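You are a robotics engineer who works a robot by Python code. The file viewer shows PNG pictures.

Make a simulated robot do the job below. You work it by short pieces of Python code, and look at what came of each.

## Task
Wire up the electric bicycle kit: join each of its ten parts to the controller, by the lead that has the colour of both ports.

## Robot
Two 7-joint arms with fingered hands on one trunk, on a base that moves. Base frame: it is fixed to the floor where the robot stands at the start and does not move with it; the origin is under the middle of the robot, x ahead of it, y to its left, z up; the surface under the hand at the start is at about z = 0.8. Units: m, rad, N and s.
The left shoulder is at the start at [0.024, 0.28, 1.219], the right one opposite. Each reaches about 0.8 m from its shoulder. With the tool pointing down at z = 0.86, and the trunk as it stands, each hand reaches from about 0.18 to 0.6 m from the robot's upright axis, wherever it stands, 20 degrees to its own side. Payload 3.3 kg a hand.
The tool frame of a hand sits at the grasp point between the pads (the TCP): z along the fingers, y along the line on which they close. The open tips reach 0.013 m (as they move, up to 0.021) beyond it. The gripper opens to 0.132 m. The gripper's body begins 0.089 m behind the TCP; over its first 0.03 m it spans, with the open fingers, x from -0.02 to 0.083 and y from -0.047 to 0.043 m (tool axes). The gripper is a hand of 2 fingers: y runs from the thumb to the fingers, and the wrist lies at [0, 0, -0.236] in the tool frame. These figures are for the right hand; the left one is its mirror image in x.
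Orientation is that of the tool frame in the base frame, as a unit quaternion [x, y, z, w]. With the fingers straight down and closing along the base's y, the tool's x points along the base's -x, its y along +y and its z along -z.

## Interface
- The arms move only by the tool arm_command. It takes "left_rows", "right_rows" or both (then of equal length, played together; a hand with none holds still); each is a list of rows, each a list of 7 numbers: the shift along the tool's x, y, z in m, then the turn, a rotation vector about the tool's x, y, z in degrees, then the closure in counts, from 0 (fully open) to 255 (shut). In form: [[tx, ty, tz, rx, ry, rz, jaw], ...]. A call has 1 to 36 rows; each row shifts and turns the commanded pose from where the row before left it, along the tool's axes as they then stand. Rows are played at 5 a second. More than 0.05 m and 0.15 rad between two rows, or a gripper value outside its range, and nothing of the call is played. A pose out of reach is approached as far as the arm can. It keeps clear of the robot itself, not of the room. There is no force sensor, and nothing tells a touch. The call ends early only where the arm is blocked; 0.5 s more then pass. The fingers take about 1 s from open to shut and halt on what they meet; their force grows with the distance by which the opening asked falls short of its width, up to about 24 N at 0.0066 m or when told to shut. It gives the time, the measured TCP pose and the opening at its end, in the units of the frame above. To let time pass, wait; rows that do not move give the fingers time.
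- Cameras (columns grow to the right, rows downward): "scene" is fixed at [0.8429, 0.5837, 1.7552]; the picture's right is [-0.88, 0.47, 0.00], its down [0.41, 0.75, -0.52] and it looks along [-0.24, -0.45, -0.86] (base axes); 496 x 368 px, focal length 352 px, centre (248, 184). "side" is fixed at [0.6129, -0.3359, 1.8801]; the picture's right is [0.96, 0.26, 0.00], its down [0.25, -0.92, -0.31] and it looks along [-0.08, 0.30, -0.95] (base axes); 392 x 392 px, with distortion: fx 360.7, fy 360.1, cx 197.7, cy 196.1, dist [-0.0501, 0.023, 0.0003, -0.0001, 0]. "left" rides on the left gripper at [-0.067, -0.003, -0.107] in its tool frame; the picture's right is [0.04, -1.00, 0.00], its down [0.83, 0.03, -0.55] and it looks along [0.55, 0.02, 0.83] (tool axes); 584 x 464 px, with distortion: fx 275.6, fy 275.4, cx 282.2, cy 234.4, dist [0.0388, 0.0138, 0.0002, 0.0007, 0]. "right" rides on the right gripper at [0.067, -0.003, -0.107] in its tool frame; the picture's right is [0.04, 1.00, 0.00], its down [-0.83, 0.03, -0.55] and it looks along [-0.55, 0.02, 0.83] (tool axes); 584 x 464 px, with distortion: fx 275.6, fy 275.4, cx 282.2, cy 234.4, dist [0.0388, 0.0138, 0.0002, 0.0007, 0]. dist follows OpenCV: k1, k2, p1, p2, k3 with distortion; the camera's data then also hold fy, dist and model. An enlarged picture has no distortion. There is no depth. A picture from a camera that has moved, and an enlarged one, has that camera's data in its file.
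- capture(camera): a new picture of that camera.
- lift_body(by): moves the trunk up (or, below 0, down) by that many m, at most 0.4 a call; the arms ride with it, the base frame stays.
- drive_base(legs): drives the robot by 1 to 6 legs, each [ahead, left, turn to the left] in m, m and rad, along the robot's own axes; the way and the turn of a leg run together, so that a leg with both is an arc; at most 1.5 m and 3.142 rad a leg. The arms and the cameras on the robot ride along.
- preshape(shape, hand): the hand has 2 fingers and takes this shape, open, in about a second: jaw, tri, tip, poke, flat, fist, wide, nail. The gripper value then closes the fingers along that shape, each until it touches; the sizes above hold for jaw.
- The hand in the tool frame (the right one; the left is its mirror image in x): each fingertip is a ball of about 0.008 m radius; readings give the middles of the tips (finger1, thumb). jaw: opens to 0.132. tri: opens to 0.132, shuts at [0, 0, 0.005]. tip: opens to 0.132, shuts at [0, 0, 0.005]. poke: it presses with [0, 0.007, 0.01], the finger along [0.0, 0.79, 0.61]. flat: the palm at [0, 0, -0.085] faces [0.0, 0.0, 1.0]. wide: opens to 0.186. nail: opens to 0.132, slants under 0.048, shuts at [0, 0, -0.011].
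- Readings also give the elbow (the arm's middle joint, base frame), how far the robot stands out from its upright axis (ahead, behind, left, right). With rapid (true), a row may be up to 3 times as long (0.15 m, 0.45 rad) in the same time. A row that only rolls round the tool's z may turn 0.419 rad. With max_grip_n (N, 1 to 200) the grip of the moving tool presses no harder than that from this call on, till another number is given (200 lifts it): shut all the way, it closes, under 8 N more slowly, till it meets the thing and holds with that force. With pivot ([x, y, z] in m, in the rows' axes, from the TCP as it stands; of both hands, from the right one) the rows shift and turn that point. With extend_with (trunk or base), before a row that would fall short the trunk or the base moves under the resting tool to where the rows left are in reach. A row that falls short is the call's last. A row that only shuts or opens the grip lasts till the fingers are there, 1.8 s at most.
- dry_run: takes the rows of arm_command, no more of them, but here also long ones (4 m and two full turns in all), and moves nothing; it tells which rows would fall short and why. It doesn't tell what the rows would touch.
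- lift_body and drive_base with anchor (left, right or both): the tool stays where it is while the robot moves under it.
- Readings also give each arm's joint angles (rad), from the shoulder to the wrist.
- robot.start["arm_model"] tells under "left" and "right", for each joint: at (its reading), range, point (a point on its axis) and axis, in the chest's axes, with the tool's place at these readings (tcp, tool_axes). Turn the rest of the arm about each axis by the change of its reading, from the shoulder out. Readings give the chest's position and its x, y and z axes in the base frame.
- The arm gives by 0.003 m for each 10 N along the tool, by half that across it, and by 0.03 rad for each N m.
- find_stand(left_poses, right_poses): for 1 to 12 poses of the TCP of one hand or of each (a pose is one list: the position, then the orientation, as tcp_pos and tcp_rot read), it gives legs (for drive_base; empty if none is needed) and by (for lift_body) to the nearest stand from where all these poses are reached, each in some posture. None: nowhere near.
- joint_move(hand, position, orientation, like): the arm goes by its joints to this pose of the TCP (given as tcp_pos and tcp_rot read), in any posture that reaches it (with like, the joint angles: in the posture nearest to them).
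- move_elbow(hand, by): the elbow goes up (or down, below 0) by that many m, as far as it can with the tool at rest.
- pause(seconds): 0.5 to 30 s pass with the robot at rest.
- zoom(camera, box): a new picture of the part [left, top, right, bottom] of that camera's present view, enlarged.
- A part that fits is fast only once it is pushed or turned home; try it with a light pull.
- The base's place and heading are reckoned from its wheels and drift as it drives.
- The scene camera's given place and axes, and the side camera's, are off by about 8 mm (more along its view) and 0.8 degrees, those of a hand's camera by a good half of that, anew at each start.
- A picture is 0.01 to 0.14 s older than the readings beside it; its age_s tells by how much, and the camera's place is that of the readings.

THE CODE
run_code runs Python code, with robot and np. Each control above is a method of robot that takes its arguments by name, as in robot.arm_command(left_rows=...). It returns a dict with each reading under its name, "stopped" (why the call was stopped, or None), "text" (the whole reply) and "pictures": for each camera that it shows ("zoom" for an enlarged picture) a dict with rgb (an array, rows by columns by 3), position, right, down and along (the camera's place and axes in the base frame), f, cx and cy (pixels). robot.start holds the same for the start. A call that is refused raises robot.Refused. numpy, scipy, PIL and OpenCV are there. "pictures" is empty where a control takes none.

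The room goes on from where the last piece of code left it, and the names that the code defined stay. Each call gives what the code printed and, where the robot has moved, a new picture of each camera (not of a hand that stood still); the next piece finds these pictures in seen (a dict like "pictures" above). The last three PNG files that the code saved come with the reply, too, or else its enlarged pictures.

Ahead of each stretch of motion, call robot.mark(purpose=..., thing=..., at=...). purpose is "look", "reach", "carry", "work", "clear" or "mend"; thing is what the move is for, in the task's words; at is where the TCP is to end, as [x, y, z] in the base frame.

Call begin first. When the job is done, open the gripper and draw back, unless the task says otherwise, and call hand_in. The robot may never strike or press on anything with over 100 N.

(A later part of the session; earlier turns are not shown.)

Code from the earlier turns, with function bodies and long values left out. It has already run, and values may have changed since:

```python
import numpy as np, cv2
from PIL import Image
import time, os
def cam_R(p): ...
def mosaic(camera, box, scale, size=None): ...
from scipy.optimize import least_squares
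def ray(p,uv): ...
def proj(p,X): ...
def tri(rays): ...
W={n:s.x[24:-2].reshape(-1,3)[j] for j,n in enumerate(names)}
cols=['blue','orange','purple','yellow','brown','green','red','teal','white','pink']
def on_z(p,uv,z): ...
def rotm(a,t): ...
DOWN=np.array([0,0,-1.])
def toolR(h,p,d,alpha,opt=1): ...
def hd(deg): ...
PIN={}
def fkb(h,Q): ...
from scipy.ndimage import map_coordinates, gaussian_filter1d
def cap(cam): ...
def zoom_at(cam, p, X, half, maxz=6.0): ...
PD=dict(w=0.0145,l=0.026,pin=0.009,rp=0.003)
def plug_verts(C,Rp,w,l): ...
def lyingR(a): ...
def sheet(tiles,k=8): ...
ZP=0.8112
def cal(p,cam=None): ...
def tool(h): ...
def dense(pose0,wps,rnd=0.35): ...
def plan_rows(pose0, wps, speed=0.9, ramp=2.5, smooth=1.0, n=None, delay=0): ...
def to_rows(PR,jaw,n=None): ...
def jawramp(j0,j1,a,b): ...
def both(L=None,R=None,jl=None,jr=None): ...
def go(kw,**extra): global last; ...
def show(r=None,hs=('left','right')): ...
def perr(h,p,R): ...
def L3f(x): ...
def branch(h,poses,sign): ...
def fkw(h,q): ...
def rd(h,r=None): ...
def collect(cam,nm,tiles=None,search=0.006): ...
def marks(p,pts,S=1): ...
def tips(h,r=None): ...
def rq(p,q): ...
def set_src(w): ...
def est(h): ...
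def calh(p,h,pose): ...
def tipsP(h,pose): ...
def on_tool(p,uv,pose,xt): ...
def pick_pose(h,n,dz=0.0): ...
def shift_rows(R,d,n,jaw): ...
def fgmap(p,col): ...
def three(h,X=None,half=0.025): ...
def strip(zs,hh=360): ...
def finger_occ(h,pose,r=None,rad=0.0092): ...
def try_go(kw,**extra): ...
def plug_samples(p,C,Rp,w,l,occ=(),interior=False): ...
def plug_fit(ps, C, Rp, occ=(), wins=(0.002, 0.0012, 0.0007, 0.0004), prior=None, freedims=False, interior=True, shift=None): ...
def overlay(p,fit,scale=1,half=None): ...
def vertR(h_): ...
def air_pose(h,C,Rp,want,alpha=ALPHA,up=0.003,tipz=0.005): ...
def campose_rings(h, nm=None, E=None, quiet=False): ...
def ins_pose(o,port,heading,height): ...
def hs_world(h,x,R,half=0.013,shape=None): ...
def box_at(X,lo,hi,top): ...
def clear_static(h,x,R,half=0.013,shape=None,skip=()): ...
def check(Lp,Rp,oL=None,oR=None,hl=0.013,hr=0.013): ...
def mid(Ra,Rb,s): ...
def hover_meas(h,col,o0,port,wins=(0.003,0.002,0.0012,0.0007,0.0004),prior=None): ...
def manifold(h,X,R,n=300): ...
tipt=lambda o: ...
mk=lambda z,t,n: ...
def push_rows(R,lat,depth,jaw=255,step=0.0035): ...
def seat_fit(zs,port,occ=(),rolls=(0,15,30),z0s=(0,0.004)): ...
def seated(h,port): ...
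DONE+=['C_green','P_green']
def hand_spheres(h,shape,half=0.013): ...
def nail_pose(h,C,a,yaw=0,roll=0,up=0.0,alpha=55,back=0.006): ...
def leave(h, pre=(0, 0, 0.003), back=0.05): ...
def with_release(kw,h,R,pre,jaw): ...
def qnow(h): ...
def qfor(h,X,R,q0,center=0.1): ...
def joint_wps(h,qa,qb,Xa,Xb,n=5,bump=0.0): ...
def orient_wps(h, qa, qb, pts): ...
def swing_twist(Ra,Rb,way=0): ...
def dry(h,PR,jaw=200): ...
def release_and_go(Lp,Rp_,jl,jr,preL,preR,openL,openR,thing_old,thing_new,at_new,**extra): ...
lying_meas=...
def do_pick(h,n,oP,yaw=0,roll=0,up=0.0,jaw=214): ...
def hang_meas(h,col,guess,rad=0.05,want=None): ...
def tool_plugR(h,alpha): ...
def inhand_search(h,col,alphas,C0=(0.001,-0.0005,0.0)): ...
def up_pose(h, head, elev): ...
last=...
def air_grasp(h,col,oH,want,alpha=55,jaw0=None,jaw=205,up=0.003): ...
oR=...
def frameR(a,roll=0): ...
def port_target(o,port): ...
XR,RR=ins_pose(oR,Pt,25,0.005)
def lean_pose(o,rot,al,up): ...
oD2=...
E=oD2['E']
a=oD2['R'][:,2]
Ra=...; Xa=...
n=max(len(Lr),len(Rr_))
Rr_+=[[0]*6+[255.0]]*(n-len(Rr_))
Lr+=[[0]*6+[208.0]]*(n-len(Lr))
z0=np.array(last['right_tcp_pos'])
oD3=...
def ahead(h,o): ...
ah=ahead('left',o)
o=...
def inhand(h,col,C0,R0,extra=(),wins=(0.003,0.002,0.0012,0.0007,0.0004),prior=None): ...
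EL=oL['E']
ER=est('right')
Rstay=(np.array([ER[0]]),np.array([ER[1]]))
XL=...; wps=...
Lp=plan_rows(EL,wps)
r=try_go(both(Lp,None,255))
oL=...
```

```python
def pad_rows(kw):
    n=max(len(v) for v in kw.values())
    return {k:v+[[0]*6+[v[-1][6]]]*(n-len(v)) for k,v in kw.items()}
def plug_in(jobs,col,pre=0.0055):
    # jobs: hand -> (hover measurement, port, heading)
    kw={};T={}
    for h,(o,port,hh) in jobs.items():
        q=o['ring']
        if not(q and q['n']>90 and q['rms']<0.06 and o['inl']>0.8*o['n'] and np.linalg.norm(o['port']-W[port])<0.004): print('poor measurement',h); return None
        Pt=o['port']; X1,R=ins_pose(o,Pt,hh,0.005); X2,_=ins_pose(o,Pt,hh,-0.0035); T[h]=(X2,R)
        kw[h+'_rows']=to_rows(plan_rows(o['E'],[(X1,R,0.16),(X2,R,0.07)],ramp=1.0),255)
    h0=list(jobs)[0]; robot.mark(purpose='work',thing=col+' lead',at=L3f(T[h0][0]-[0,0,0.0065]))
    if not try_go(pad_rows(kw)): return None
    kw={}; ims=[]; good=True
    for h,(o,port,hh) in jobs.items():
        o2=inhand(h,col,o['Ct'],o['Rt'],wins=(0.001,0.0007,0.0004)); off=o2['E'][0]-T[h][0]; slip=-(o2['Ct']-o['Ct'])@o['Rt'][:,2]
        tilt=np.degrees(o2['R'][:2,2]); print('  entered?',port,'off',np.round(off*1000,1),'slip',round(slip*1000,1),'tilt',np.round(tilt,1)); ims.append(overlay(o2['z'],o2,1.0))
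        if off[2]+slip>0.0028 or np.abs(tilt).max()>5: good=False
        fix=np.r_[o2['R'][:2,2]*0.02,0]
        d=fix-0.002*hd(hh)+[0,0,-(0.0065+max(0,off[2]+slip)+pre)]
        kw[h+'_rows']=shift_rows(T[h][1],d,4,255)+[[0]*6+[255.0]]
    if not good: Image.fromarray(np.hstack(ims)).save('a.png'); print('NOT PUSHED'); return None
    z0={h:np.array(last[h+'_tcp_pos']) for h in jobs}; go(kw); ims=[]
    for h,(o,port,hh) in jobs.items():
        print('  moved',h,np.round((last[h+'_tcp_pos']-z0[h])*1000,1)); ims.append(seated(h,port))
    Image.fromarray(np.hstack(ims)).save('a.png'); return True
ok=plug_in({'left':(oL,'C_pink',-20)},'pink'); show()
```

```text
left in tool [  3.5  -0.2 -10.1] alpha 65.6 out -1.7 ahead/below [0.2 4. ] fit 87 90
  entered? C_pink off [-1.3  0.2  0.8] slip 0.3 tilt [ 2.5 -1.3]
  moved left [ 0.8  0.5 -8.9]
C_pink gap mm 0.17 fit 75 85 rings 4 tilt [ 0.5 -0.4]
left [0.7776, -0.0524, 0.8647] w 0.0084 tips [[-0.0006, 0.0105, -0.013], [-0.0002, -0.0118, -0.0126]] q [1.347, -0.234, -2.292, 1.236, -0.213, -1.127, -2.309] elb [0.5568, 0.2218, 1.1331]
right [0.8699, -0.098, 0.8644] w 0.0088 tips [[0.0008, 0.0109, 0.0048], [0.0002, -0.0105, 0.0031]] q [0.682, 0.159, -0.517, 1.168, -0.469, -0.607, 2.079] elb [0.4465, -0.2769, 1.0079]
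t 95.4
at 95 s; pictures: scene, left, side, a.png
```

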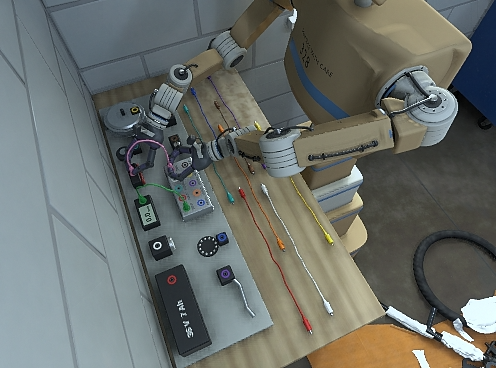

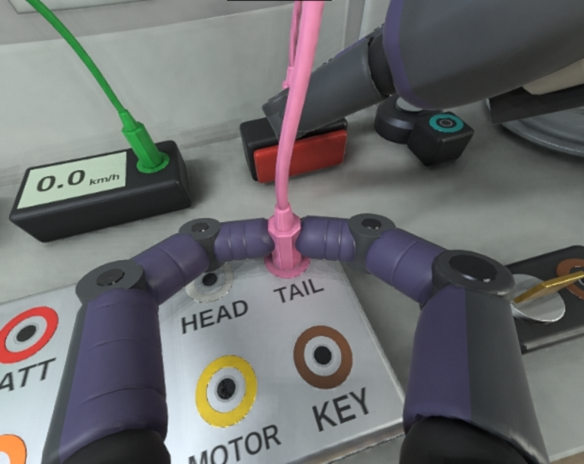

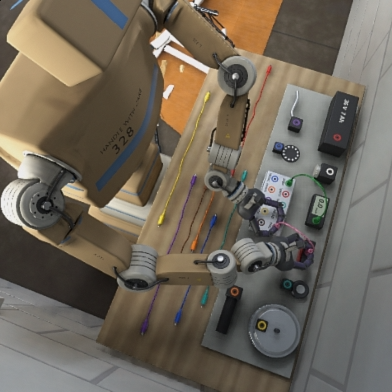

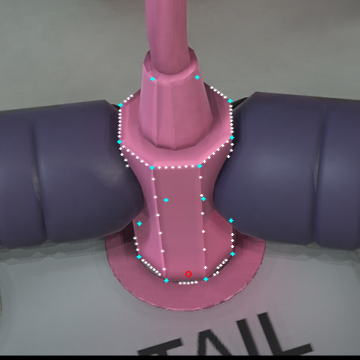

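```python
DONE.append('C_pink')
Xp,Rg=nail_pose('left',W['B_white'],PIN['B_white']); X1=Xp+[0,0,0.06]
EL,wl=leave('left',back=0.045); ER,wr=leave('right')
f,an,tw=swing_twist(EL[1],Rg); print(np.degrees([an,tw]))
Xw=np.array([0.563,0.045,0.915]); Rw=toolR('right',DOWN,hd(48),55)
found=None
for s,Xm in(((0.65,0.35),[0.66,0.04,0.925]),((0.68,0.25),[0.68,0.04,0.925]),((0.5,0.5),[0.66,0.04,0.925])):
    Lp=plan_rows(EL,[wl,(np.array(Xm),f(*s)),(X1,Rg),(Xp+[0,0,0.028],Rg,0.5)],ramp=2.5)
    Rp_=plan_rows(ER,[wr,(np.array([0.76,-0.15,0.925]),mid(ER[1],Rw,0.3)),(np.array([0.61,-0.05,0.93]),Rw),(Xw,Rw,0.6)],n=len(Lp[0])-1)
    check(Lp,Rp_,hl=0.02,hr=0.022)
    r=release_and_go(Lp,Rp_,212,jawramp(208,185,6,10),(0.001,0,0.004),(0.002,0.001,0.004),214,208,'pink lead','white lead',Xp)
    if r: break
if r:
    show(); oP=lying_meas('left','B_white'); Image.fromarray(oP['im']).save('a.png')
```

```text
[  64.091 -128.736]
rows 25 hands gap 34 0 L (4, 'C_pink', 0) R (5, 'tail', 0) span 
left [0.535, 0.1241, 0.8285] w 0.0208 tips [[0.0, 0.0187, -0.0117], [-0.0003, -0.0192, -0.0108]] q [0.845, 0.733, -1.206, 2.098, -1.091, -0.302, -0.529] elb [0.4928, 0.4891, 1.064]
right [0.5634, 0.0441, 0.9126] w 0.0352 tips [[0.0009, 0.0258, 0.0047], [-0.0005, -0.0269, 0.0049]] q [0.119, 0.168, -0.578, 2.306, -1.044, -1.096, 2.52] elb [0.2993, -0.2641, 0.9311]
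t 102.9
B_white vs map [-0.37  0.15 -0.14] yaw -0.2 109 111
at 103 s; pictures: scene, right, left, side, a.png
```

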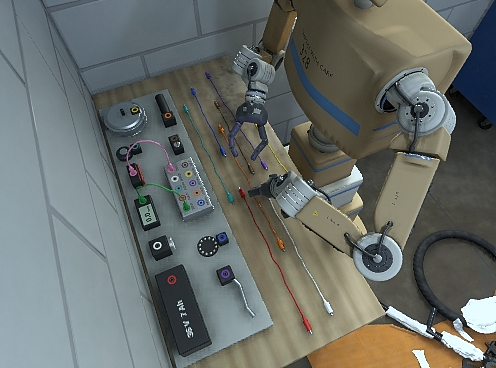

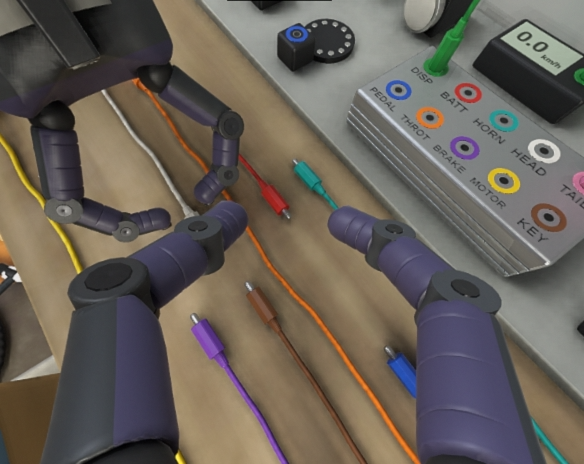

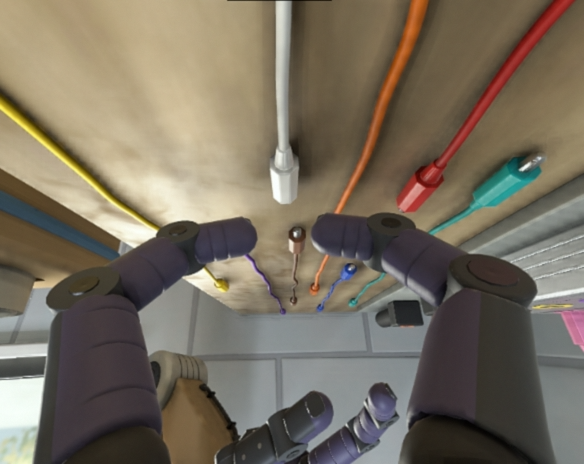

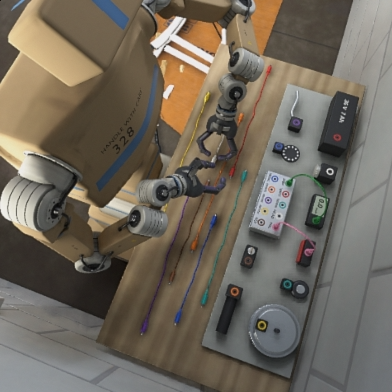

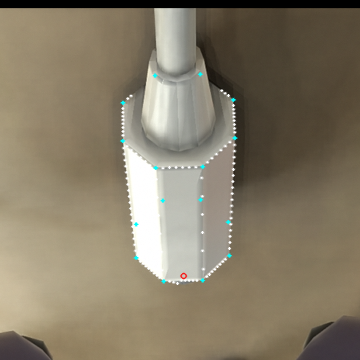

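```python
from scipy.ndimage import distance_transform_edt
LEN={c:float(np.linalg.norm(W['A_'+c]-W['B_'+c]))+0.003 for c in cols}
ARCH={}
def panel_views():
    a=cal(mosaic('side',[225,80,365,350],3.5),'side'); b=cal(mosaic('scene',[95,85,260,310],3.5),'scene'); return [a,b]
def trace(col,vs,N=22):
    A=W['C_'+col]+[0,0,0.036]; B=W['P_'+col]+[0,0,0.036]; Lc=LEN[col]-0.046; Ds=[]
    for v in vs:
        q=fgmap({k:x for k,x in v.items() if k!='F'},col); v['L']=q['L']; m=(q['F']>0.5).astype(np.uint8)
        if col=='white': g=cv2.cvtColor(v['rgb'],cv2.COLOR_RGB2GRAY); m=m*(cv2.morphologyEx(g,cv2.MORPH_TOPHAT,np.ones((11,11),np.uint8))>22)
        Ds.append(cv2.GaussianBlur((distance_transform_edt(1-m)).astype(np.float32),(0,0),1.0))
    u=(B-A)/np.linalg.norm(B-A); sd=np.cross([0,0,1.],u); sd/=np.linalg.norm(sd); t=np.linspace(0,1,N)
    def full(x): return np.vstack([A,x.reshape(-1,3),B])
    def f(x,sc):
        P=full(x); out=[(np.linalg.norm(np.diff(P,axis=0),axis=1)-Lc/(N-1))/0.0006]
        Pe=np.vstack([A-[0,0,Lc/(N-1)],P,B-[0,0,Lc/(N-1)]]); out.append((Pe[:-2]-2*Pe[1:-1]+Pe[2:]).ravel()/0.004)
        for v,D in zip(vs,Ds):
            uv=proj(v,P); d=map_coordinates(D,[uv[:,1],uv[:,0]],order=1,mode='nearest'); out.append(sc*np.sqrt(np.log1p((d/sc)**2)+1e-9)/2)
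        return np.concatenate(out)
    best=None; inits=[]
    for lean in np.radians([-75,-50,-25,0,25,50,75]):
        hgt=0.5*np.sqrt(max(Lc**2-np.linalg.norm(B-A)**2,1e-4))*0.85; w=np.sin(np.pi*t)**0.7
        inits.append(A+(B-A)*(0.5-0.5*np.cos(np.pi*t))[:,None]+w[:,None]*hgt*(np.cos(lean)*np.array([0,0,1.])+np.sin(lean)*sd))
    if col in ARCH: inits.append(ARCH[col])
    for P in inits:
        x=P[1:-1].ravel()
        for sc in(25,4): o=least_squares(f,x,args=(sc,),x_scale=0.003,max_nfev=30); x=o.x
        if best is None or o.cost<best.cost: best=o
    ARCH[col]=full(best.x); P=ARCH[col]; print(col,'cost',round(best.cost),'apex',np.round(P[P[:,2].argmax()],3),'quarter',np.round(P[N//4],3),'mid',np.round(P[N//2],3),'3q',np.round(P[3*N//4],3))
def show_arches(vs,hh=640):
    ims=[]
    for v in vs:
        im=v['rgb'].copy()
        for P in ARCH.values():
            for u in proj(v,P): cv2.circle(im,(int(u[0]),int(u[1])),1,(0,0,0),-1)
        ims.append(im)
    return strip(ims,hh)
t0=time.time(); vs=panel_views()
for c in('green','pink'): trace(c,vs)
print(time.time()-t0); Image.fromarray(show_arches(vs)).save('a.png')
```

```text
green cost 3 apex [0.836 0.061 0.978] quarter [0.792 0.089 0.949] mid [0.846 0.053 0.976] 3q [0.877 0.019 0.936]
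pink cost 3 apex [ 0.806 -0.081  0.984] quarter [ 0.767 -0.059  0.949] mid [ 0.818 -0.085  0.983] 3q [ 0.861 -0.098  0.944]
14.70391297340393
at 103 s; pictures: a.png
```

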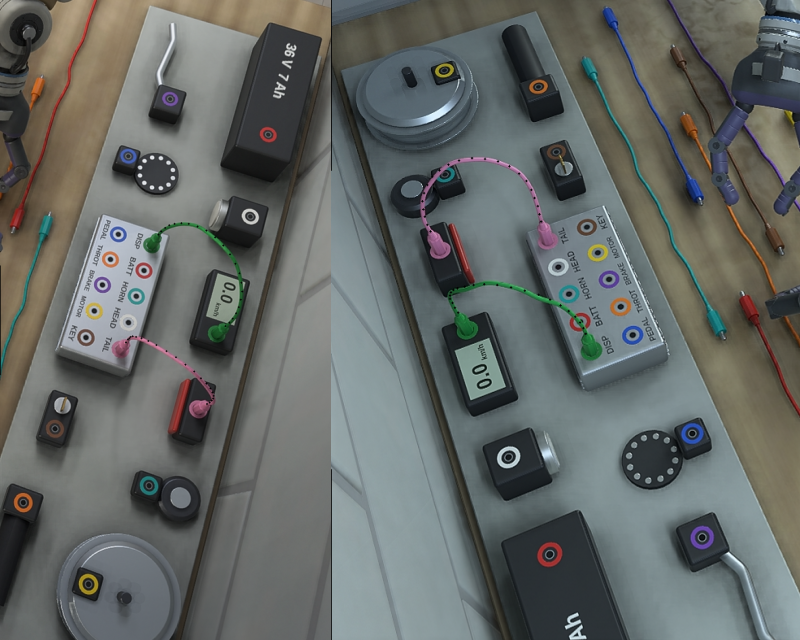

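```python
def arch_gap(h,x,R,half=0.013):
    P,r=hs_world(h,x,R,half); out={}
    for c,A in ARCH.items():
        A2=np.vstack([A,(A[1:]+A[:-1])/2]); out[c]=(np.linalg.norm(P[:,None]-A2[None],axis=2)-r[:,None]-0.002).min()
    k=min(out,key=out.get); return out[k],k
def check_arch(h,PR,half=0.013):
    g=[arch_gap(h,x,R,half) for x,R in zip(*PR)]; m=min(g); print(h,'arch gap',round(m[0]*1000),m[1],g.index(m),'end',round(g[-1][0]*1000))
def lift(h,col,o,Rg,wps):
    E=o['E']; robot.mark(purpose='carry',thing=col+' lead',at=L3f(wps[-1][0]))
    P=plan_rows((E[0]+[0,0,0.016],E[1]),wps,ramp=3); rows=to_rows(P,255); up=shift_rows(E[1],[0,0,0.016],2,255)
    t=robot.dry_run(**{h+'_rows':up+rows})['text']
    if 'every row is in reach' not in t: print('NOT RUN',t[:250]); return None
    go({h+'_rows':up}); return go({h+'_rows':rows},max_grip_n=20)
oL,Xp,Rg=do_pick('left','B_white',oP,jaw=212)
if 0.005<last['left_width']<0.011 and oL['inl']>0.75*oL['n']:
    Xh=np.array([0.618,0.045,1.25]); Rh=toolR('left',hd(-93),DOWN,55)
    r=lift('left','white',oL,Rg,[(np.array([0.555,0.115,0.98]),Rh,0.9),(np.array([0.575,0.085,1.16]),Rh,0.75),(Xh,Rh,0.4)])
    if r:
        show(); last=robot.pause(seconds=1.5)
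        oL=inhand_search('left','white',(58,70,85,110,135)); oH=hang_meas('right','white',Xh+[-0.003,0.06,-0.355])
        Image.fromarray(strip([oH['im'],oL['im'],cap('right')],360)).save('a.png')
else: Image.fromarray(oL['im']).save('a.png')
```

```text
pinch: width 0.0092 [[-0.0001, 0.0107, -0.0118], [0.0003, -0.0123, -0.0119]] off [1.1 0.4 1.8]
left in tool [ 0.9  0.1 -2.7] alpha 55.2 out -0.3 ahead/below [7.  5.9] fit 59 61
left [0.6179, 0.0448, 1.2509] w 0.0 tips [[-0.0008, 0.0053, -0.0119], [0.0, -0.0068, -0.0119]] q [2.279, 0.358, -1.445, 1.506, -1.241, 0.763, 0.021] elb [0.5247, 0.3846, 1.4006]
right [0.5634, 0.0437, 0.9127] w 0.0352 tips [[0.0009, 0.0258, 0.0047], [-0.0005, -0.0269, 0.0049]] q [0.119, 0.164, -0.574, 2.307, -1.052, -1.1, 2.527] elb [0.3017, -0.2638, 0.9306]
t 110.3
left in tool [ 0.38 -0.5   0.29] alpha 115.0 ahead of pads 11.4 ahead of nails 1.4 17 17
hanging white score 0.43 [0.717 0.097 0.92 ] vs guess [102.  -8.  25.] tilt [-3.9  6.4] flat 39 24 41
at 112 s; pictures: scene, left, side, a.png
```

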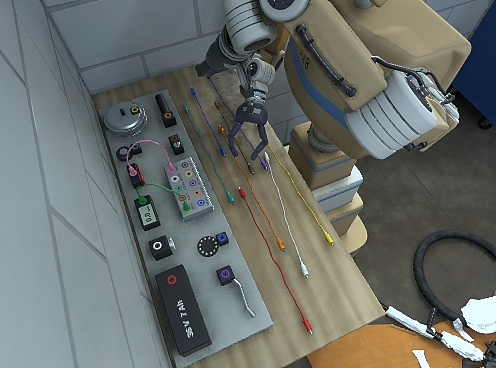

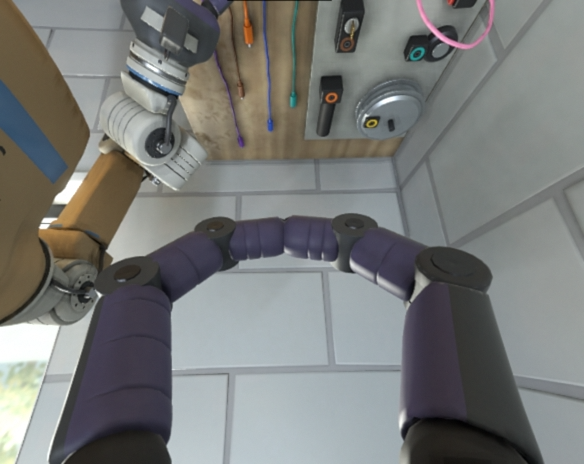

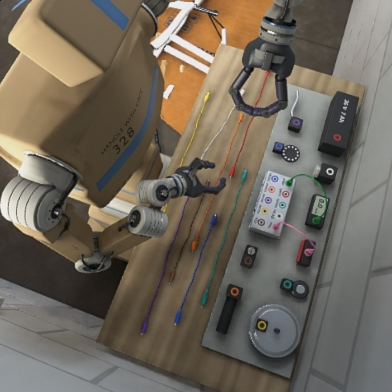

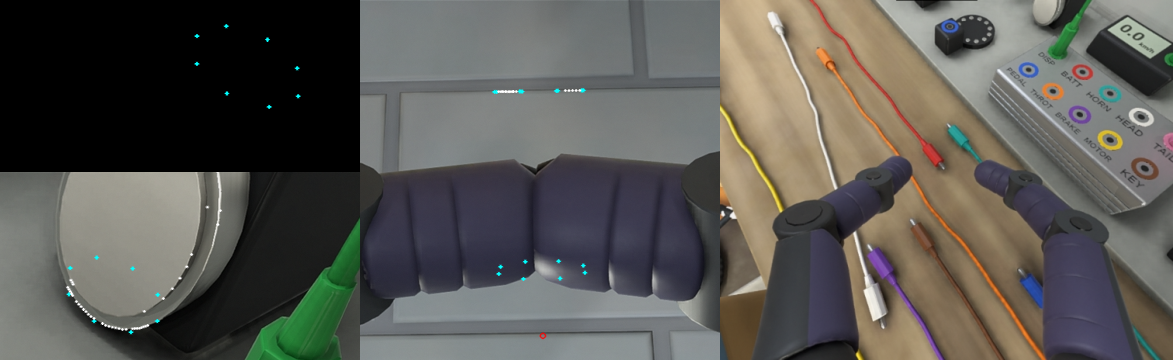

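```python
ER=est('right'); pr=calh(cap('right'),'right',ER)
GA=on_z(pr,((777-720)*584/453,23*464/360),ZP); GB=on_z(pr,((876-720)*584/453,299*464/360),ZP); print(GA,GB)
def lying_refit(n,G,a,camsel=('right','scene','side')):
    zs=[]
    for c in camsel:
        if c in('left','right'): E=est(c); z=zoom_at(c,calh(cap(c),c,E),G,0.025); z=z and calh(z,c,E)
        else: z=cal(zoom_at(c,cal(cap(c),c),G,0.02))
        if z: zs.append(fgmap(z,n[2:]))
    o=plug_fit(zs,G,lyingR(a),prior=np.array([0.006,0.0004,0.006,0.02,0.3,0.1]),wins=(0.004,0.002,0.0012,0.0007,0.0004),shift=0.0007 if len(zs)>1 else None)
    print(n,np.round(o['C'],4),np.round(o['R'][:,2],3),o['inl'],o['n']); o['im']=np.hstack([overlay(z,o,0.8,0.03) for z in zs]); return o
oA=lying_refit('A_white',GA,hd(85),('scene','right')); oB=lying_refit('B_white',GB,hd(-100),('right',))
z=calh(zoom_at('right',pr,GB+[0.01,0.01,0],0.06),'right',ER); zs_=cal(zoom_at('scene',cal(cap('scene'),'scene'),np.array([0.53,0.2,0.8]),0.25))
Image.fromarray(strip([oA['im'],oB['im']],240)).save('a.png'); Image.fromarray(strip([z,zs_],460)).save('b.png')
```

```text
[0.568 0.42  0.806] [0.471 0.023 0.806]
A_white [0.567 0.416 0.806] [-0.359  0.933 -0.001] 23 38
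B_white [0.471 0.023 0.806] [-0.251 -0.968 -0.004] 106 106
at 112 s; pictures: a.png, b.png
```

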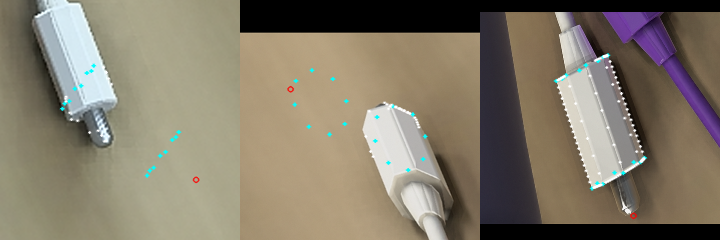

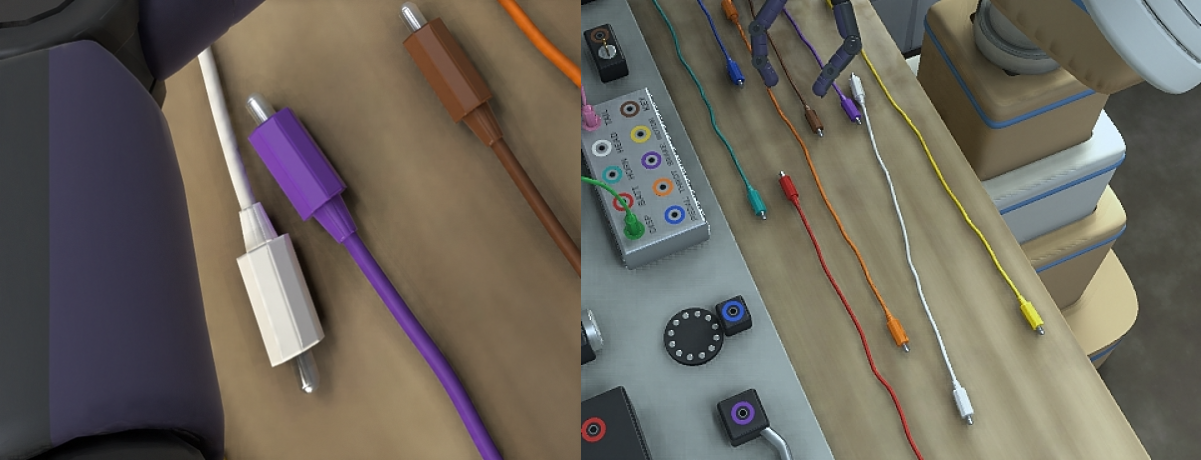

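```python
def lying_search(n,G,a,cam='scene',rad=0.05,yaws=(-20,-10,0,10,20)):
    z=fgmap(cal(zoom_at(cam,cal(cap(cam),cam),G,rad)),n[2:]); best=(-1,)
    for yw in yaws:
        aa=rotm([0,0,1],np.radians(yw))@a; uv=proj(z,plug_verts(G,lyingR(aa),PD['w'],PD['l'])); c=proj(z,G); sc=z['f']/((G-z['position'])@cam_R(z)[:,2]); k=int(sc*0.022)
        m=np.zeros((2*k+1,2*k+1),np.uint8); cv2.fillConvexPoly(m,cv2.convexHull((uv-c+k).astype(np.int32)),1); dd=int(sc*0.003)*2+1
        o_=cv2.dilate(m,np.ones((dd,dd),np.uint8))-m; S=cv2.filter2D(z['F'],-1,(m/m.sum()-o_/o_.sum()).astype(np.float32),borderType=cv2.BORDER_CONSTANT)
        i,j=np.unravel_index(S.argmax(),S.shape)
        if S[i,j]>best[0]: best=(S[i,j],on_z(z,(j,i),ZP),aa)
    o=plug_fit([z],best[1],lyingR(best[2]),prior=np.array([0.004,0.0002,0.004,0.01,0.2,0.03])); print(n,round(float(best[0]),2),np.round(o['C'],4),np.round(o['R'][:,2],3),o['inl'],o['n']); o['im']=overlay(z,o,0.8,0.03); return o
oA=lying_search('A_white',np.array([0.566,0.40,ZP]),hd(85))
W0=dict(W); 
W['A_white']=oA['C'].copy(); a=oA['R'][:,2].copy(); a[2]=0; PIN['A_white']=a/np.linalg.norm(a)
ims=[oA['im']]
for n in('A_purple','A_brown','A_orange','B_red','A_teal'):
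    o=lying_search(n,W[n],PIN[n],rad=0.02,yaws=(0,)); print('   moved',np.round((o['C']-W[n])*1000,1)); ims.append(o['im'])
Image.fromarray(np.hstack(ims)).save('a.png')
for al in(55,65,75,90):
    X_,R_=nail_pose('left',W['A_white'],PIN['A_white'],alpha=al); Q,mg,El=manifold('left',X_,R_)
    if len(Q): 
        for sgn in(1,-1):
            s=Q[:,6]*sgn>0
            if s.any(): k=np.where(s)[0][mg[s].argmax()]; print(al,np.round(Q[k],2),round(mg[k],2),np.round(El[k],2))
```

```text
A_white 0.51 [0.568 0.399 0.806] [0.225 0.974 0.001] 55 76
A_purple 0.78 [0.492 0.047 0.806] [0.03  1.    0.004] 58 73
   moved [-0.1 -0.2 -0. ]
A_brown 0.56 [0.537 0.04  0.806] [0.097 0.995 0.003] 66 72
   moved [ 0.2  0.7 -0. ]
A_orange 0.82 [0.587 0.306 0.806] [0.094 0.996 0.001] 72 75
   moved [0.  0.3 0. ]
B_red 0.87 [0.604 0.103 0.806] [-0.096 -0.995 -0.002] 84 84
   moved [-0.   0.2 -0.1]
A_teal 0.85 [0.644 0.103 0.806] [ 0.066  0.998 -0.001] 73 73
   moved [-0.1  0.3  0. ]
55 [ 1.63  0.16 -2.53  2.04 -1.3  -0.28 -2.96] 0.04 [0.6  0.34 1.21]
75 [ 1.67  0.68 -2.32  2.13 -1.18 -0.38  2.84] 0.16 [0.56 0.48 1.22]
90 [ 1.61  1.02 -2.15  2.08 -1.06 -0.25  2.42] 0.4 [0.5  0.55 1.21]
at 112 s; pictures: a.png
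```

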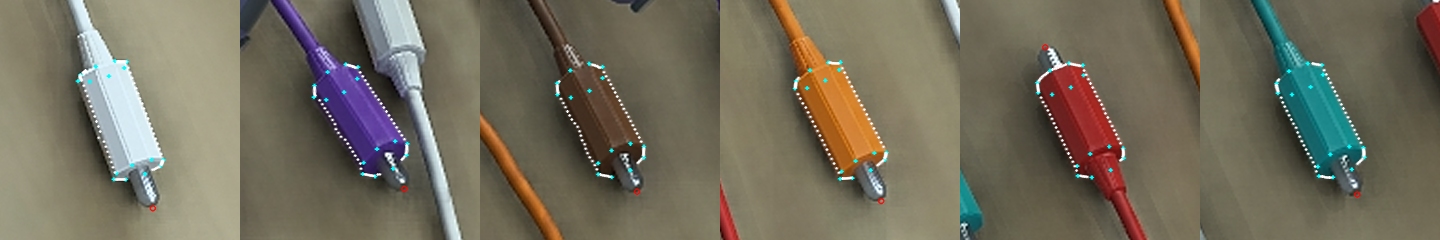

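```python
def nail_pose2(h,C,a,alpha=90,opt=2,back=0.003,up=0.0,yaw=0,roll=0):
    a=rotm([0,0,1],np.radians(yaw))@a; R=rotm(a,np.radians(roll))@toolR(h,a,DOWN,alpha,opt)
    zb=0.7999+0.0106*np.sin(np.radians(alpha))+0.0045*np.cos(np.radians(alpha))+0.0007+up
    ball=np.array([C[0],C[1],zb])-back*a
    return ball+0.0115*R[:,2],R
Xp,Rg=nail_pose2('left',W['A_white'],PIN['A_white']); print(Xp)
EL=est('left')
pre=[(np.array([0.60,0.25,1.05]),mid(EL[1],Rg,0.55)),(Xp+[0,0,0.07],Rg),(Xp+[0,0,0.03],Rg,0.5)]
Lp=plan_rows(EL,pre); print(len(Lp[0]),dry('left',Lp))
def camtop(h,head,tilt): return toolR(h,DOWN,hd(head),tilt,1)
Xh=np.array([0.645,0.11,1.25])
lf=[(np.array([0.575,0.36,0.93]),camtop('left',65,3)),(np.array([0.595,0.27,1.05]),camtop('left',30,8)),(np.array([0.625,0.16,1.17]),camtop('left',-5,30)),(Xh,camtop('left',-20,50))]
PR=plan_rows(EL,pre+[(Xp,Rg)]+lf,speed=2.0,ramp=1); print(len(PR[0]),dry('left',PR))
for X_,R_ in lf:
    Q,mg,El=manifold('left',X_,R_); s=Q[:,6]<0
    if s.any(): k=np.where(s)[0][mg[s].argmax()]; print(np.round(Q[k],2),round(mg[k],2),np.round(El[k],2))
    else: print('none')
Image.fromarray(np.zeros((8,8,3),np.uint8)).save('a.png')
```

```text
[0.568 0.396 0.8  ]
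17 ok
16 ok
[ 2.1   0.89 -2.17  2.33 -1.26  0.07 -0.55] 0.18 [0.51 0.53 1.3 ]
[ 2.43  0.54 -2.03  2.28 -1.21  0.44 -0.88] 0.23 [0.5  0.44 1.41]
[ 2.58  0.31 -1.68  2.16 -1.34  0.38 -1.27] 0.12 [0.47 0.38 1.45]
[ 2.72  0.34 -1.67  2.2  -1.22  0.15 -1.41] 0.24 [0.43 0.39 1.47]
at 112 s; pictures: scene, side, a.png
```

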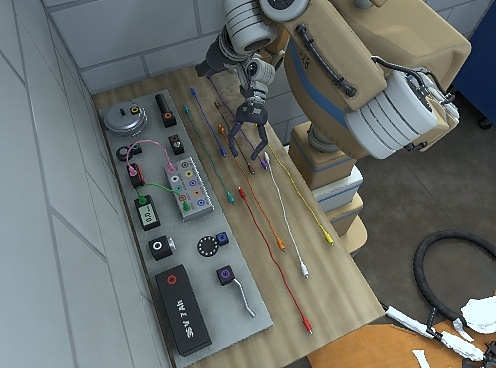

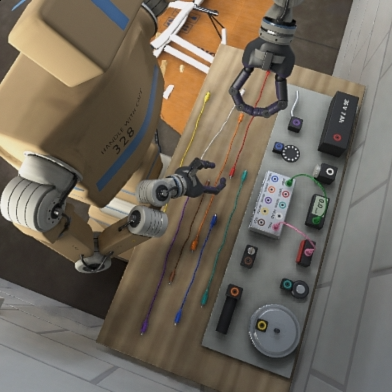

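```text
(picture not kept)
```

```python
robot.mark(purpose='mend',thing='white lead',at=L3f(Xp))
r=try_go(both(Lp,None,jawramp(255,212,1,3)))
if r:
    show(hs=['left']); oP=lying_meas('left','A_white'); Image.fromarray(oP['im']).save('a.png')
```

```text
left [0.5662, 0.3971, 0.8292] w 0.0213 tips [[-0.0001, 0.0191, -0.0112], [-0.001, -0.0203, -0.0111]] q [1.73, 1.061, -2.166, 2.149, -1.129, -0.197, -0.688] elb [0.483, 0.5603, 1.2228]
t 115.3
A_white vs map [ 0.03 -0.43  0.6 ] yaw 0.5 79 79
at 115 s; pictures: scene, left, side, a.png
```

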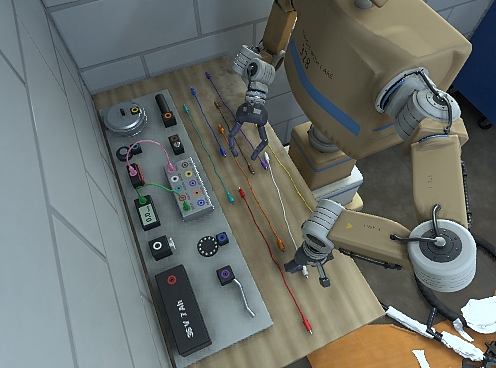

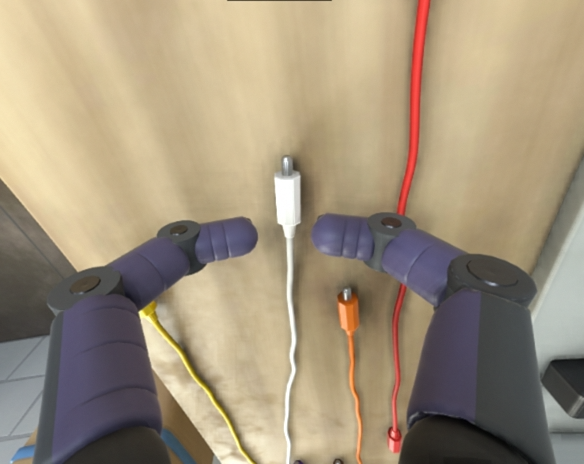

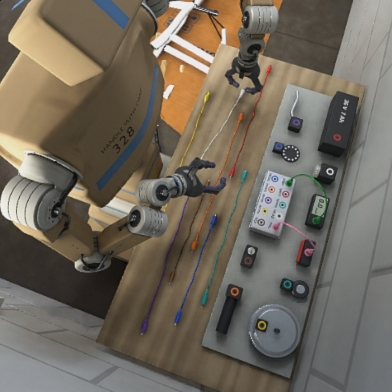

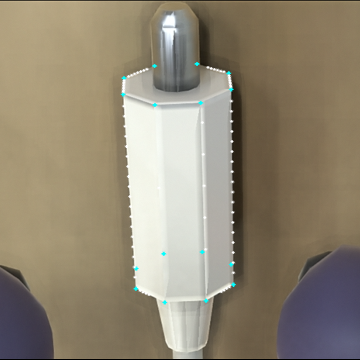

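```python
def do_pick2(h,n,oP,jaw=212,opt=2,alpha=90,**k):
    k['up']=k.get('up',0)+0.5*(oP['C'][2]-ZP)
    a=oP['R'][:,2].copy(); a[2]=0; a/=np.linalg.norm(a)
    Xp,Rg=nail_pose2(h,oP['C'],a,alpha,opt,**k); robot.mark(purpose='reach',thing=n[2:]+' lead',at=L3f(Xp))
    P=plan_rows(oP['E'],[(Xp+[0,0,0.008],Rg,0.45),(Xp,Rg,0.13)],ramp=1.2)
    r=go({h+'_rows':to_rows(P,jaw)+[[0]*6+[255.0]]},max_grip_n=5); E=est(h)
    print('pinch: width',r[h+'_width'],r[h+'_fingertips'],'off',np.round((E[0]-Xp)*1000,1))
    C0=E[1].T@(oP['C']-E[0]); C0[1]=-0.0005; R0=Rg.T@rotm([0,0,1],np.radians(k.get('yaw',0)))@lyingR(a)
    o=inhand(h,n[2:],C0,R0,wins=(0.002,0.0012,0.0007,0.0004)); o['im']=overlay(o['z'],o,1.2)
    return o,Xp,Rg
oL,Xp,Rg=do_pick2('left','A_white',oP,up=-0.0005)
robot.mark(purpose='carry',thing='white lead',at=L3f(Xh))
go(dict(left_rows=shift_rows(Rg,[0,0,0.04],5,255))); show(hs=['left'])
o2=inhand('left','white',oL['Ct'],oL['Rt'])
Image.fromarray(strip([oL['im'],overlay(o2['z'],o2,1.2)]+three('left')[-2:],360)).save('a.png')
```

```text
pinch: width 0.0084 [[-0.0002, 0.0115, -0.0108], [0.0, -0.0129, -0.0118]] off [ 0.3  0.4 -0.3]
left in tool [-3.1 -0.2 -7.4] alpha -90.2 out -0.1 ahead/below [3.9 2.9] fit 58 59
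left [0.5668, 0.3956, 0.8397] w 0.0074 tips [[-0.0002, 0.0115, -0.0108], [-0.0001, -0.0128, -0.011]] q [1.719, 1.073, -2.1, 2.166, -1.185, -0.178, -0.66] elb [0.4838, 0.5616, 1.2239]
t 119.0
left in tool [-3.  -0.5 -5.6] alpha -90.1 out 0.1 ahead/below [5.3 2.8] fit 52 55
at 119 s; pictures: scene, left, side, a.png
```

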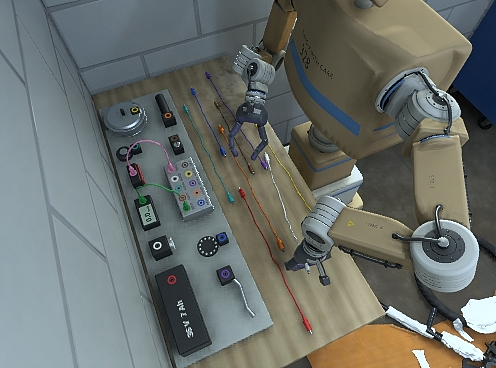

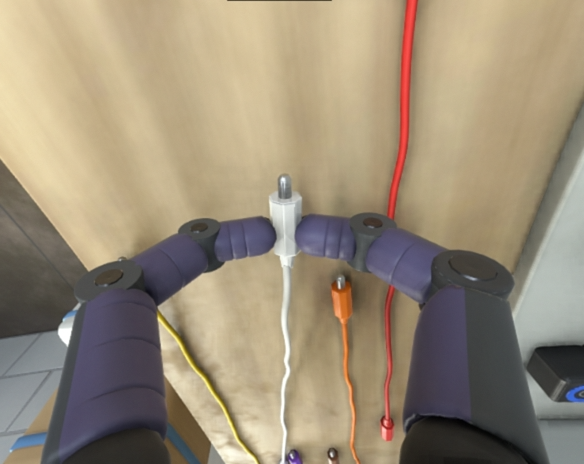

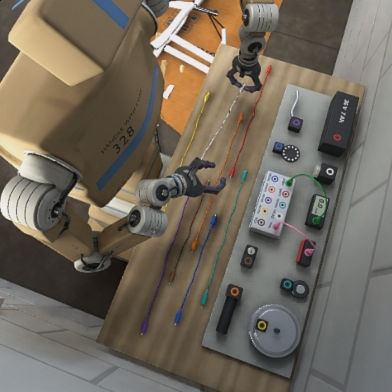

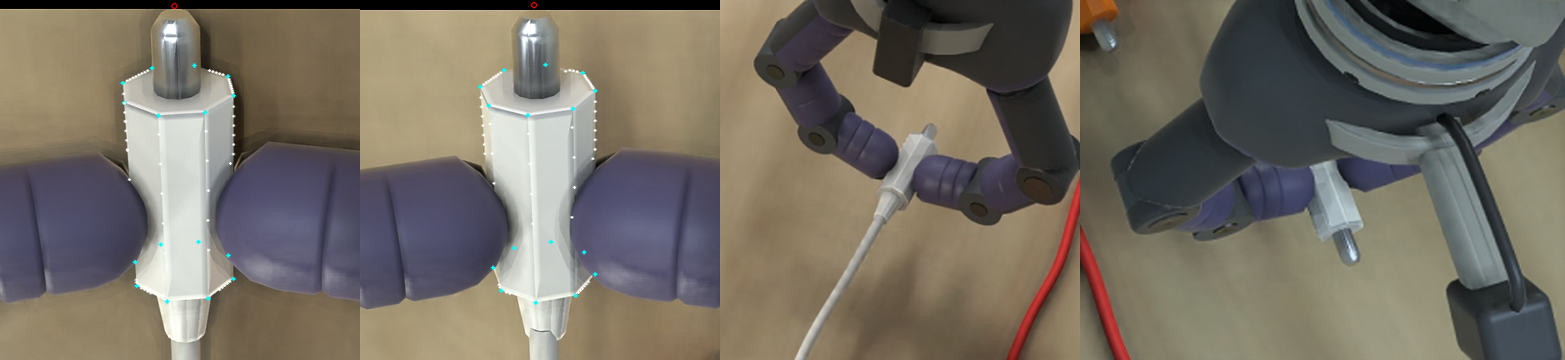

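```python
EL=est('left')
Lp=plan_rows(EL,[(lf[0][0],lf[0][1],0.55),(lf[1][0],lf[1][1],0.75),(lf[2][0],lf[2][1],0.75),(lf[3][0],lf[3][1],0.6)],ramp=3); print(len(Lp[0]))
r=try_go(both(Lp,None,255))
if r:
    last=robot.pause(seconds=1.0); show()
    oL=inhand_search('left','white',(-90,-105,-120,-135),C0=(0,-0.0005,-0.005))
    zs=[cap('right'),cal(zoom_at('scene',cal(cap('scene'),'scene'),Xh-[0,0,0.2],0.2)),cal(zoom_at('side',cal(cap('side'),'side'),Xh-[0,0,0.2],0.2))]
    Image.fromarray(strip([oL['im']]+zs,400)).save('a.png')
```

```text
27
left [0.6477, 0.1091, 1.2488] w 0.0074 tips [[-0.0002, 0.0115, -0.0108], [-0.0001, -0.0128, -0.011]] q [2.737, 0.332, -1.696, 2.19, -1.201, 0.147, -1.421] elb [0.4255, 0.3893, 1.476]
right [0.5634, 0.0436, 0.9127] w 0.0352 tips [[0.0009, 0.0258, 0.0047], [-0.0005, -0.0269, 0.0049]] q [0.11, 0.164, -0.572, 2.302, -1.037, -1.096, 2.505] elb [0.2968, -0.2622, 0.9331]
t 126.3
left in tool [-4.85 -0.63 -8.7 ] alpha -99.4 ahead of pads -2.9 ahead of nails 7.9 33 44
at 126 s; pictures: scene, left, side, a.png
```

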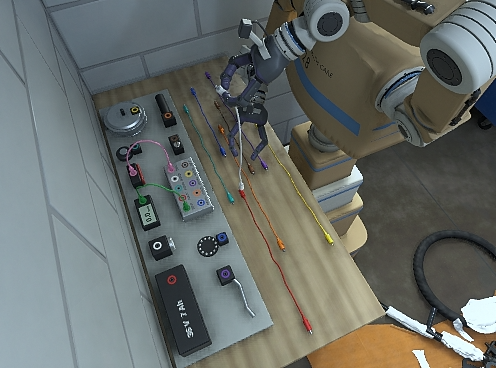

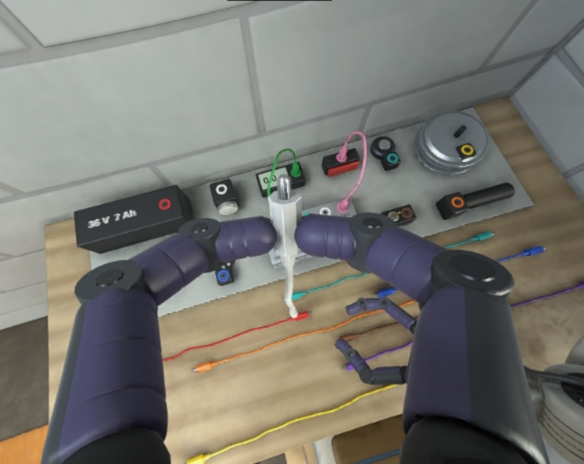

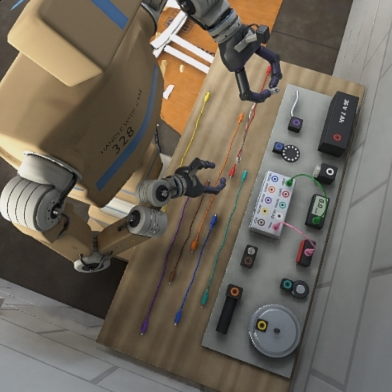

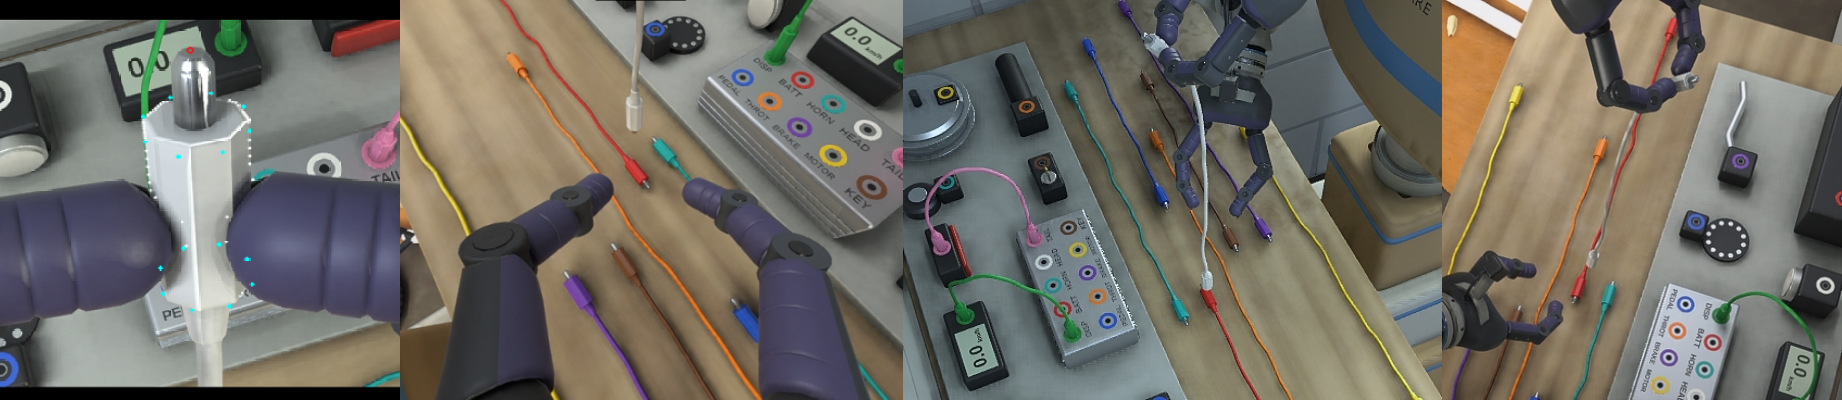

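```python
ER=est('right'); pr=calh(cap('right'),'right',ER)
G=tri([ray(pr,((634-400)*464/400,113*464/400)),ray(zs[1],((1207-903)*368/400,279*368/400))]); print(G)
oH=hang_meas('right','white',G,0.015)
if oH['inl']>0.8*oH['n'] and oH['n']>70:
    oR=air_grasp('right','white',oH,45)
    if oR: Image.fromarray(np.hstack([oH['im'],oR['im']])).save('a.png')
else: Image.fromarray(oH['im']).save('a.png')
```

```text
[0.612 0.116 0.876]
hanging white score 0.74 [0.613 0.115 0.875] vs guess [ 1. -1. -1.] tilt [-1.4 -0.3] flat 42 118 122
right in tool [-2.9 -1.5  8.3] alpha 54.9 out -0.6 ahead/below [0.8 4.4] fit 105 106
heading 42 nudge [-0.4 -1.5  1.6]
width 0.0071 [[0.0, 0.011, 0.0053], [0.0001, -0.0109, 0.0039]]
right in tool [-2.3  0.3  6. ] alpha 54.9 out -1.5 ahead/below [-0.1  2.7] fit 82 89
at 130 s; pictures: scene, right, side, a.png
```

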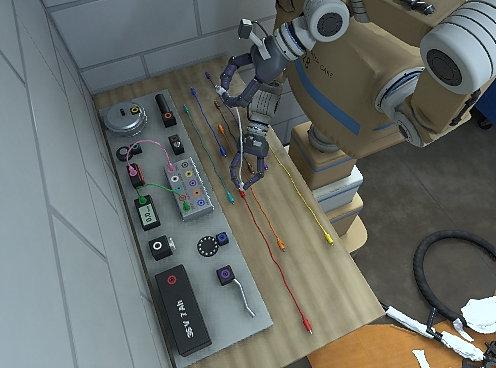

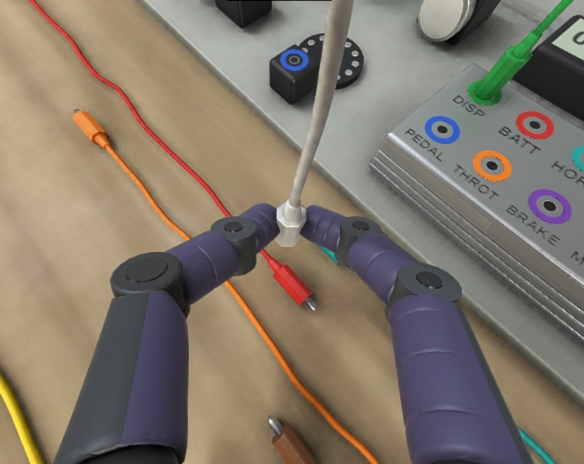

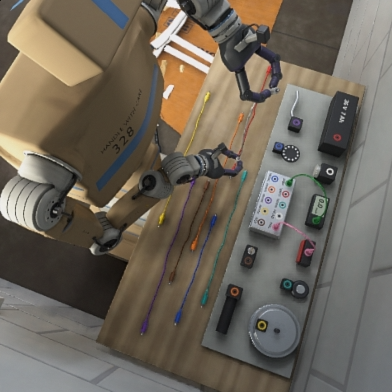

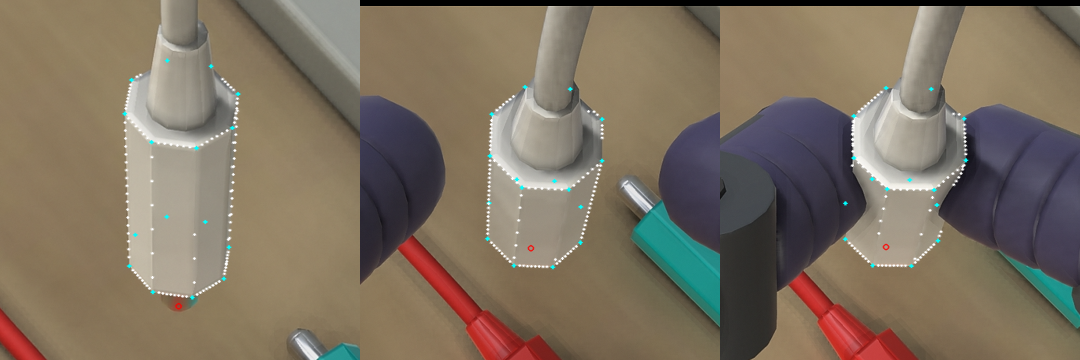

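```python
def top_pose(h,head,tilt,roll):
    return toolR(h,DOWN,hd(head),tilt)@rotm([0,0,1],np.radians(-roll if h=='right' else roll))
def best_q(h,X_,R_,sgn=0):
    Q,mg,El=manifold(h,X_,R_,120); s=Q[:,6]*sgn>=0
    if not s.any(): return None
    k=np.where(s)[0][mg[s].argmax()]; return np.round(Q[k],2),round(mg[k],2),np.round(El[k],2)
Xt=np.array([0.68,-0.07,1.19])
for hh,tl,ro in((30,45,40),(45,55,45),(45,55,70),(30,65,60),(45,70,60),(55,60,60)):
    R_=top_pose('right',hh,tl,ro); ex=-R_@oR['Rt'][:,2]; print(hh,tl,ro,'exit',np.round(ex,2),best_q('right',Xt,R_,1))
for X_ in([0.575,0.05,0.92],[0.59,0.03,0.92],[0.6,0.06,0.93]):
    for hh in(-25,-40): print(X_,hh,best_q('left',np.array(X_),toolR('left',DOWN,hd(hh),55),-1))
```

```text
30 45 40 exit [-0.21  0.46  0.86] None
45 55 45 exit [-0.49  0.3   0.82] (array([ 1.62,  0.64, -0.82,  2.13, -1.42, -0.12,  2.96]), np.float64(0.04), array([ 0.48, -0.41,  1.25]))
45 55 70 exit [-0.75  0.33  0.58] (array([ 2.01,  0.79, -1.4 ,  2.16, -0.98, -0.04,  2.59]), np.float64(0.35), array([ 0.44, -0.43,  1.31]))
30 65 60 exit [-0.64  0.43  0.63] None
45 70 60 exit [-0.77  0.21  0.6 ] (array([ 1.25,  0.7 , -0.57,  2.32, -1.27, -0.34,  2.55]), np.float64(0.2), array([ 0.46, -0.42,  1.16]))
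55 60 60 exit [-0.73  0.17  0.66] (array([ 1.78,  0.88, -1.23,  2.11, -0.9 ,  0.06,  2.46]), np.float64(0.41), array([ 0.44, -0.45,  1.27]))
[0.575, 0.05, 0.92] -25 (array([ 0.56,  0.22, -1.25,  2.32, -0.98, -1.82, -2.78]), np.float64(0.19), array([0.46, 0.36, 0.97]))
[0.575, 0.05, 0.92] -40 (array([ 0.64,  0.34, -1.17,  2.4 , -1.29, -1.47, -2.61]), np.float64(0.12), array([0.49, 0.39, 0.99]))
[0.59, 0.03, 0.92] -25 (array([ 0.61,  0.17, -1.26,  2.22, -0.98, -1.78, -2.76]), np.float64(0.23), array([0.48, 0.34, 0.98]))
[0.59, 0.03, 0.92] -40 (array([ 1.12,  0.36, -1.74,  2.31, -0.54, -1.41, -2.76]), np.float64(0.2), array([0.56, 0.39, 1.09]))
[0.6, 0.06, 0.93] -25 (array([ 0.38,  0.15, -0.92,  2.33, -1.25, -1.75, -2.86]), np.float64(0.14), array([0.43, 0.34, 0.95]))
[0.6, 0.06, 0.93] -40 (array([ 0.85,  0.46, -1.32,  2.39, -1.02, -1.36, -2.67]), np.float64(0.12), array([0.52, 0.42, 1.04]))
at 130 s; pictures: none, as the robot has not moved
```

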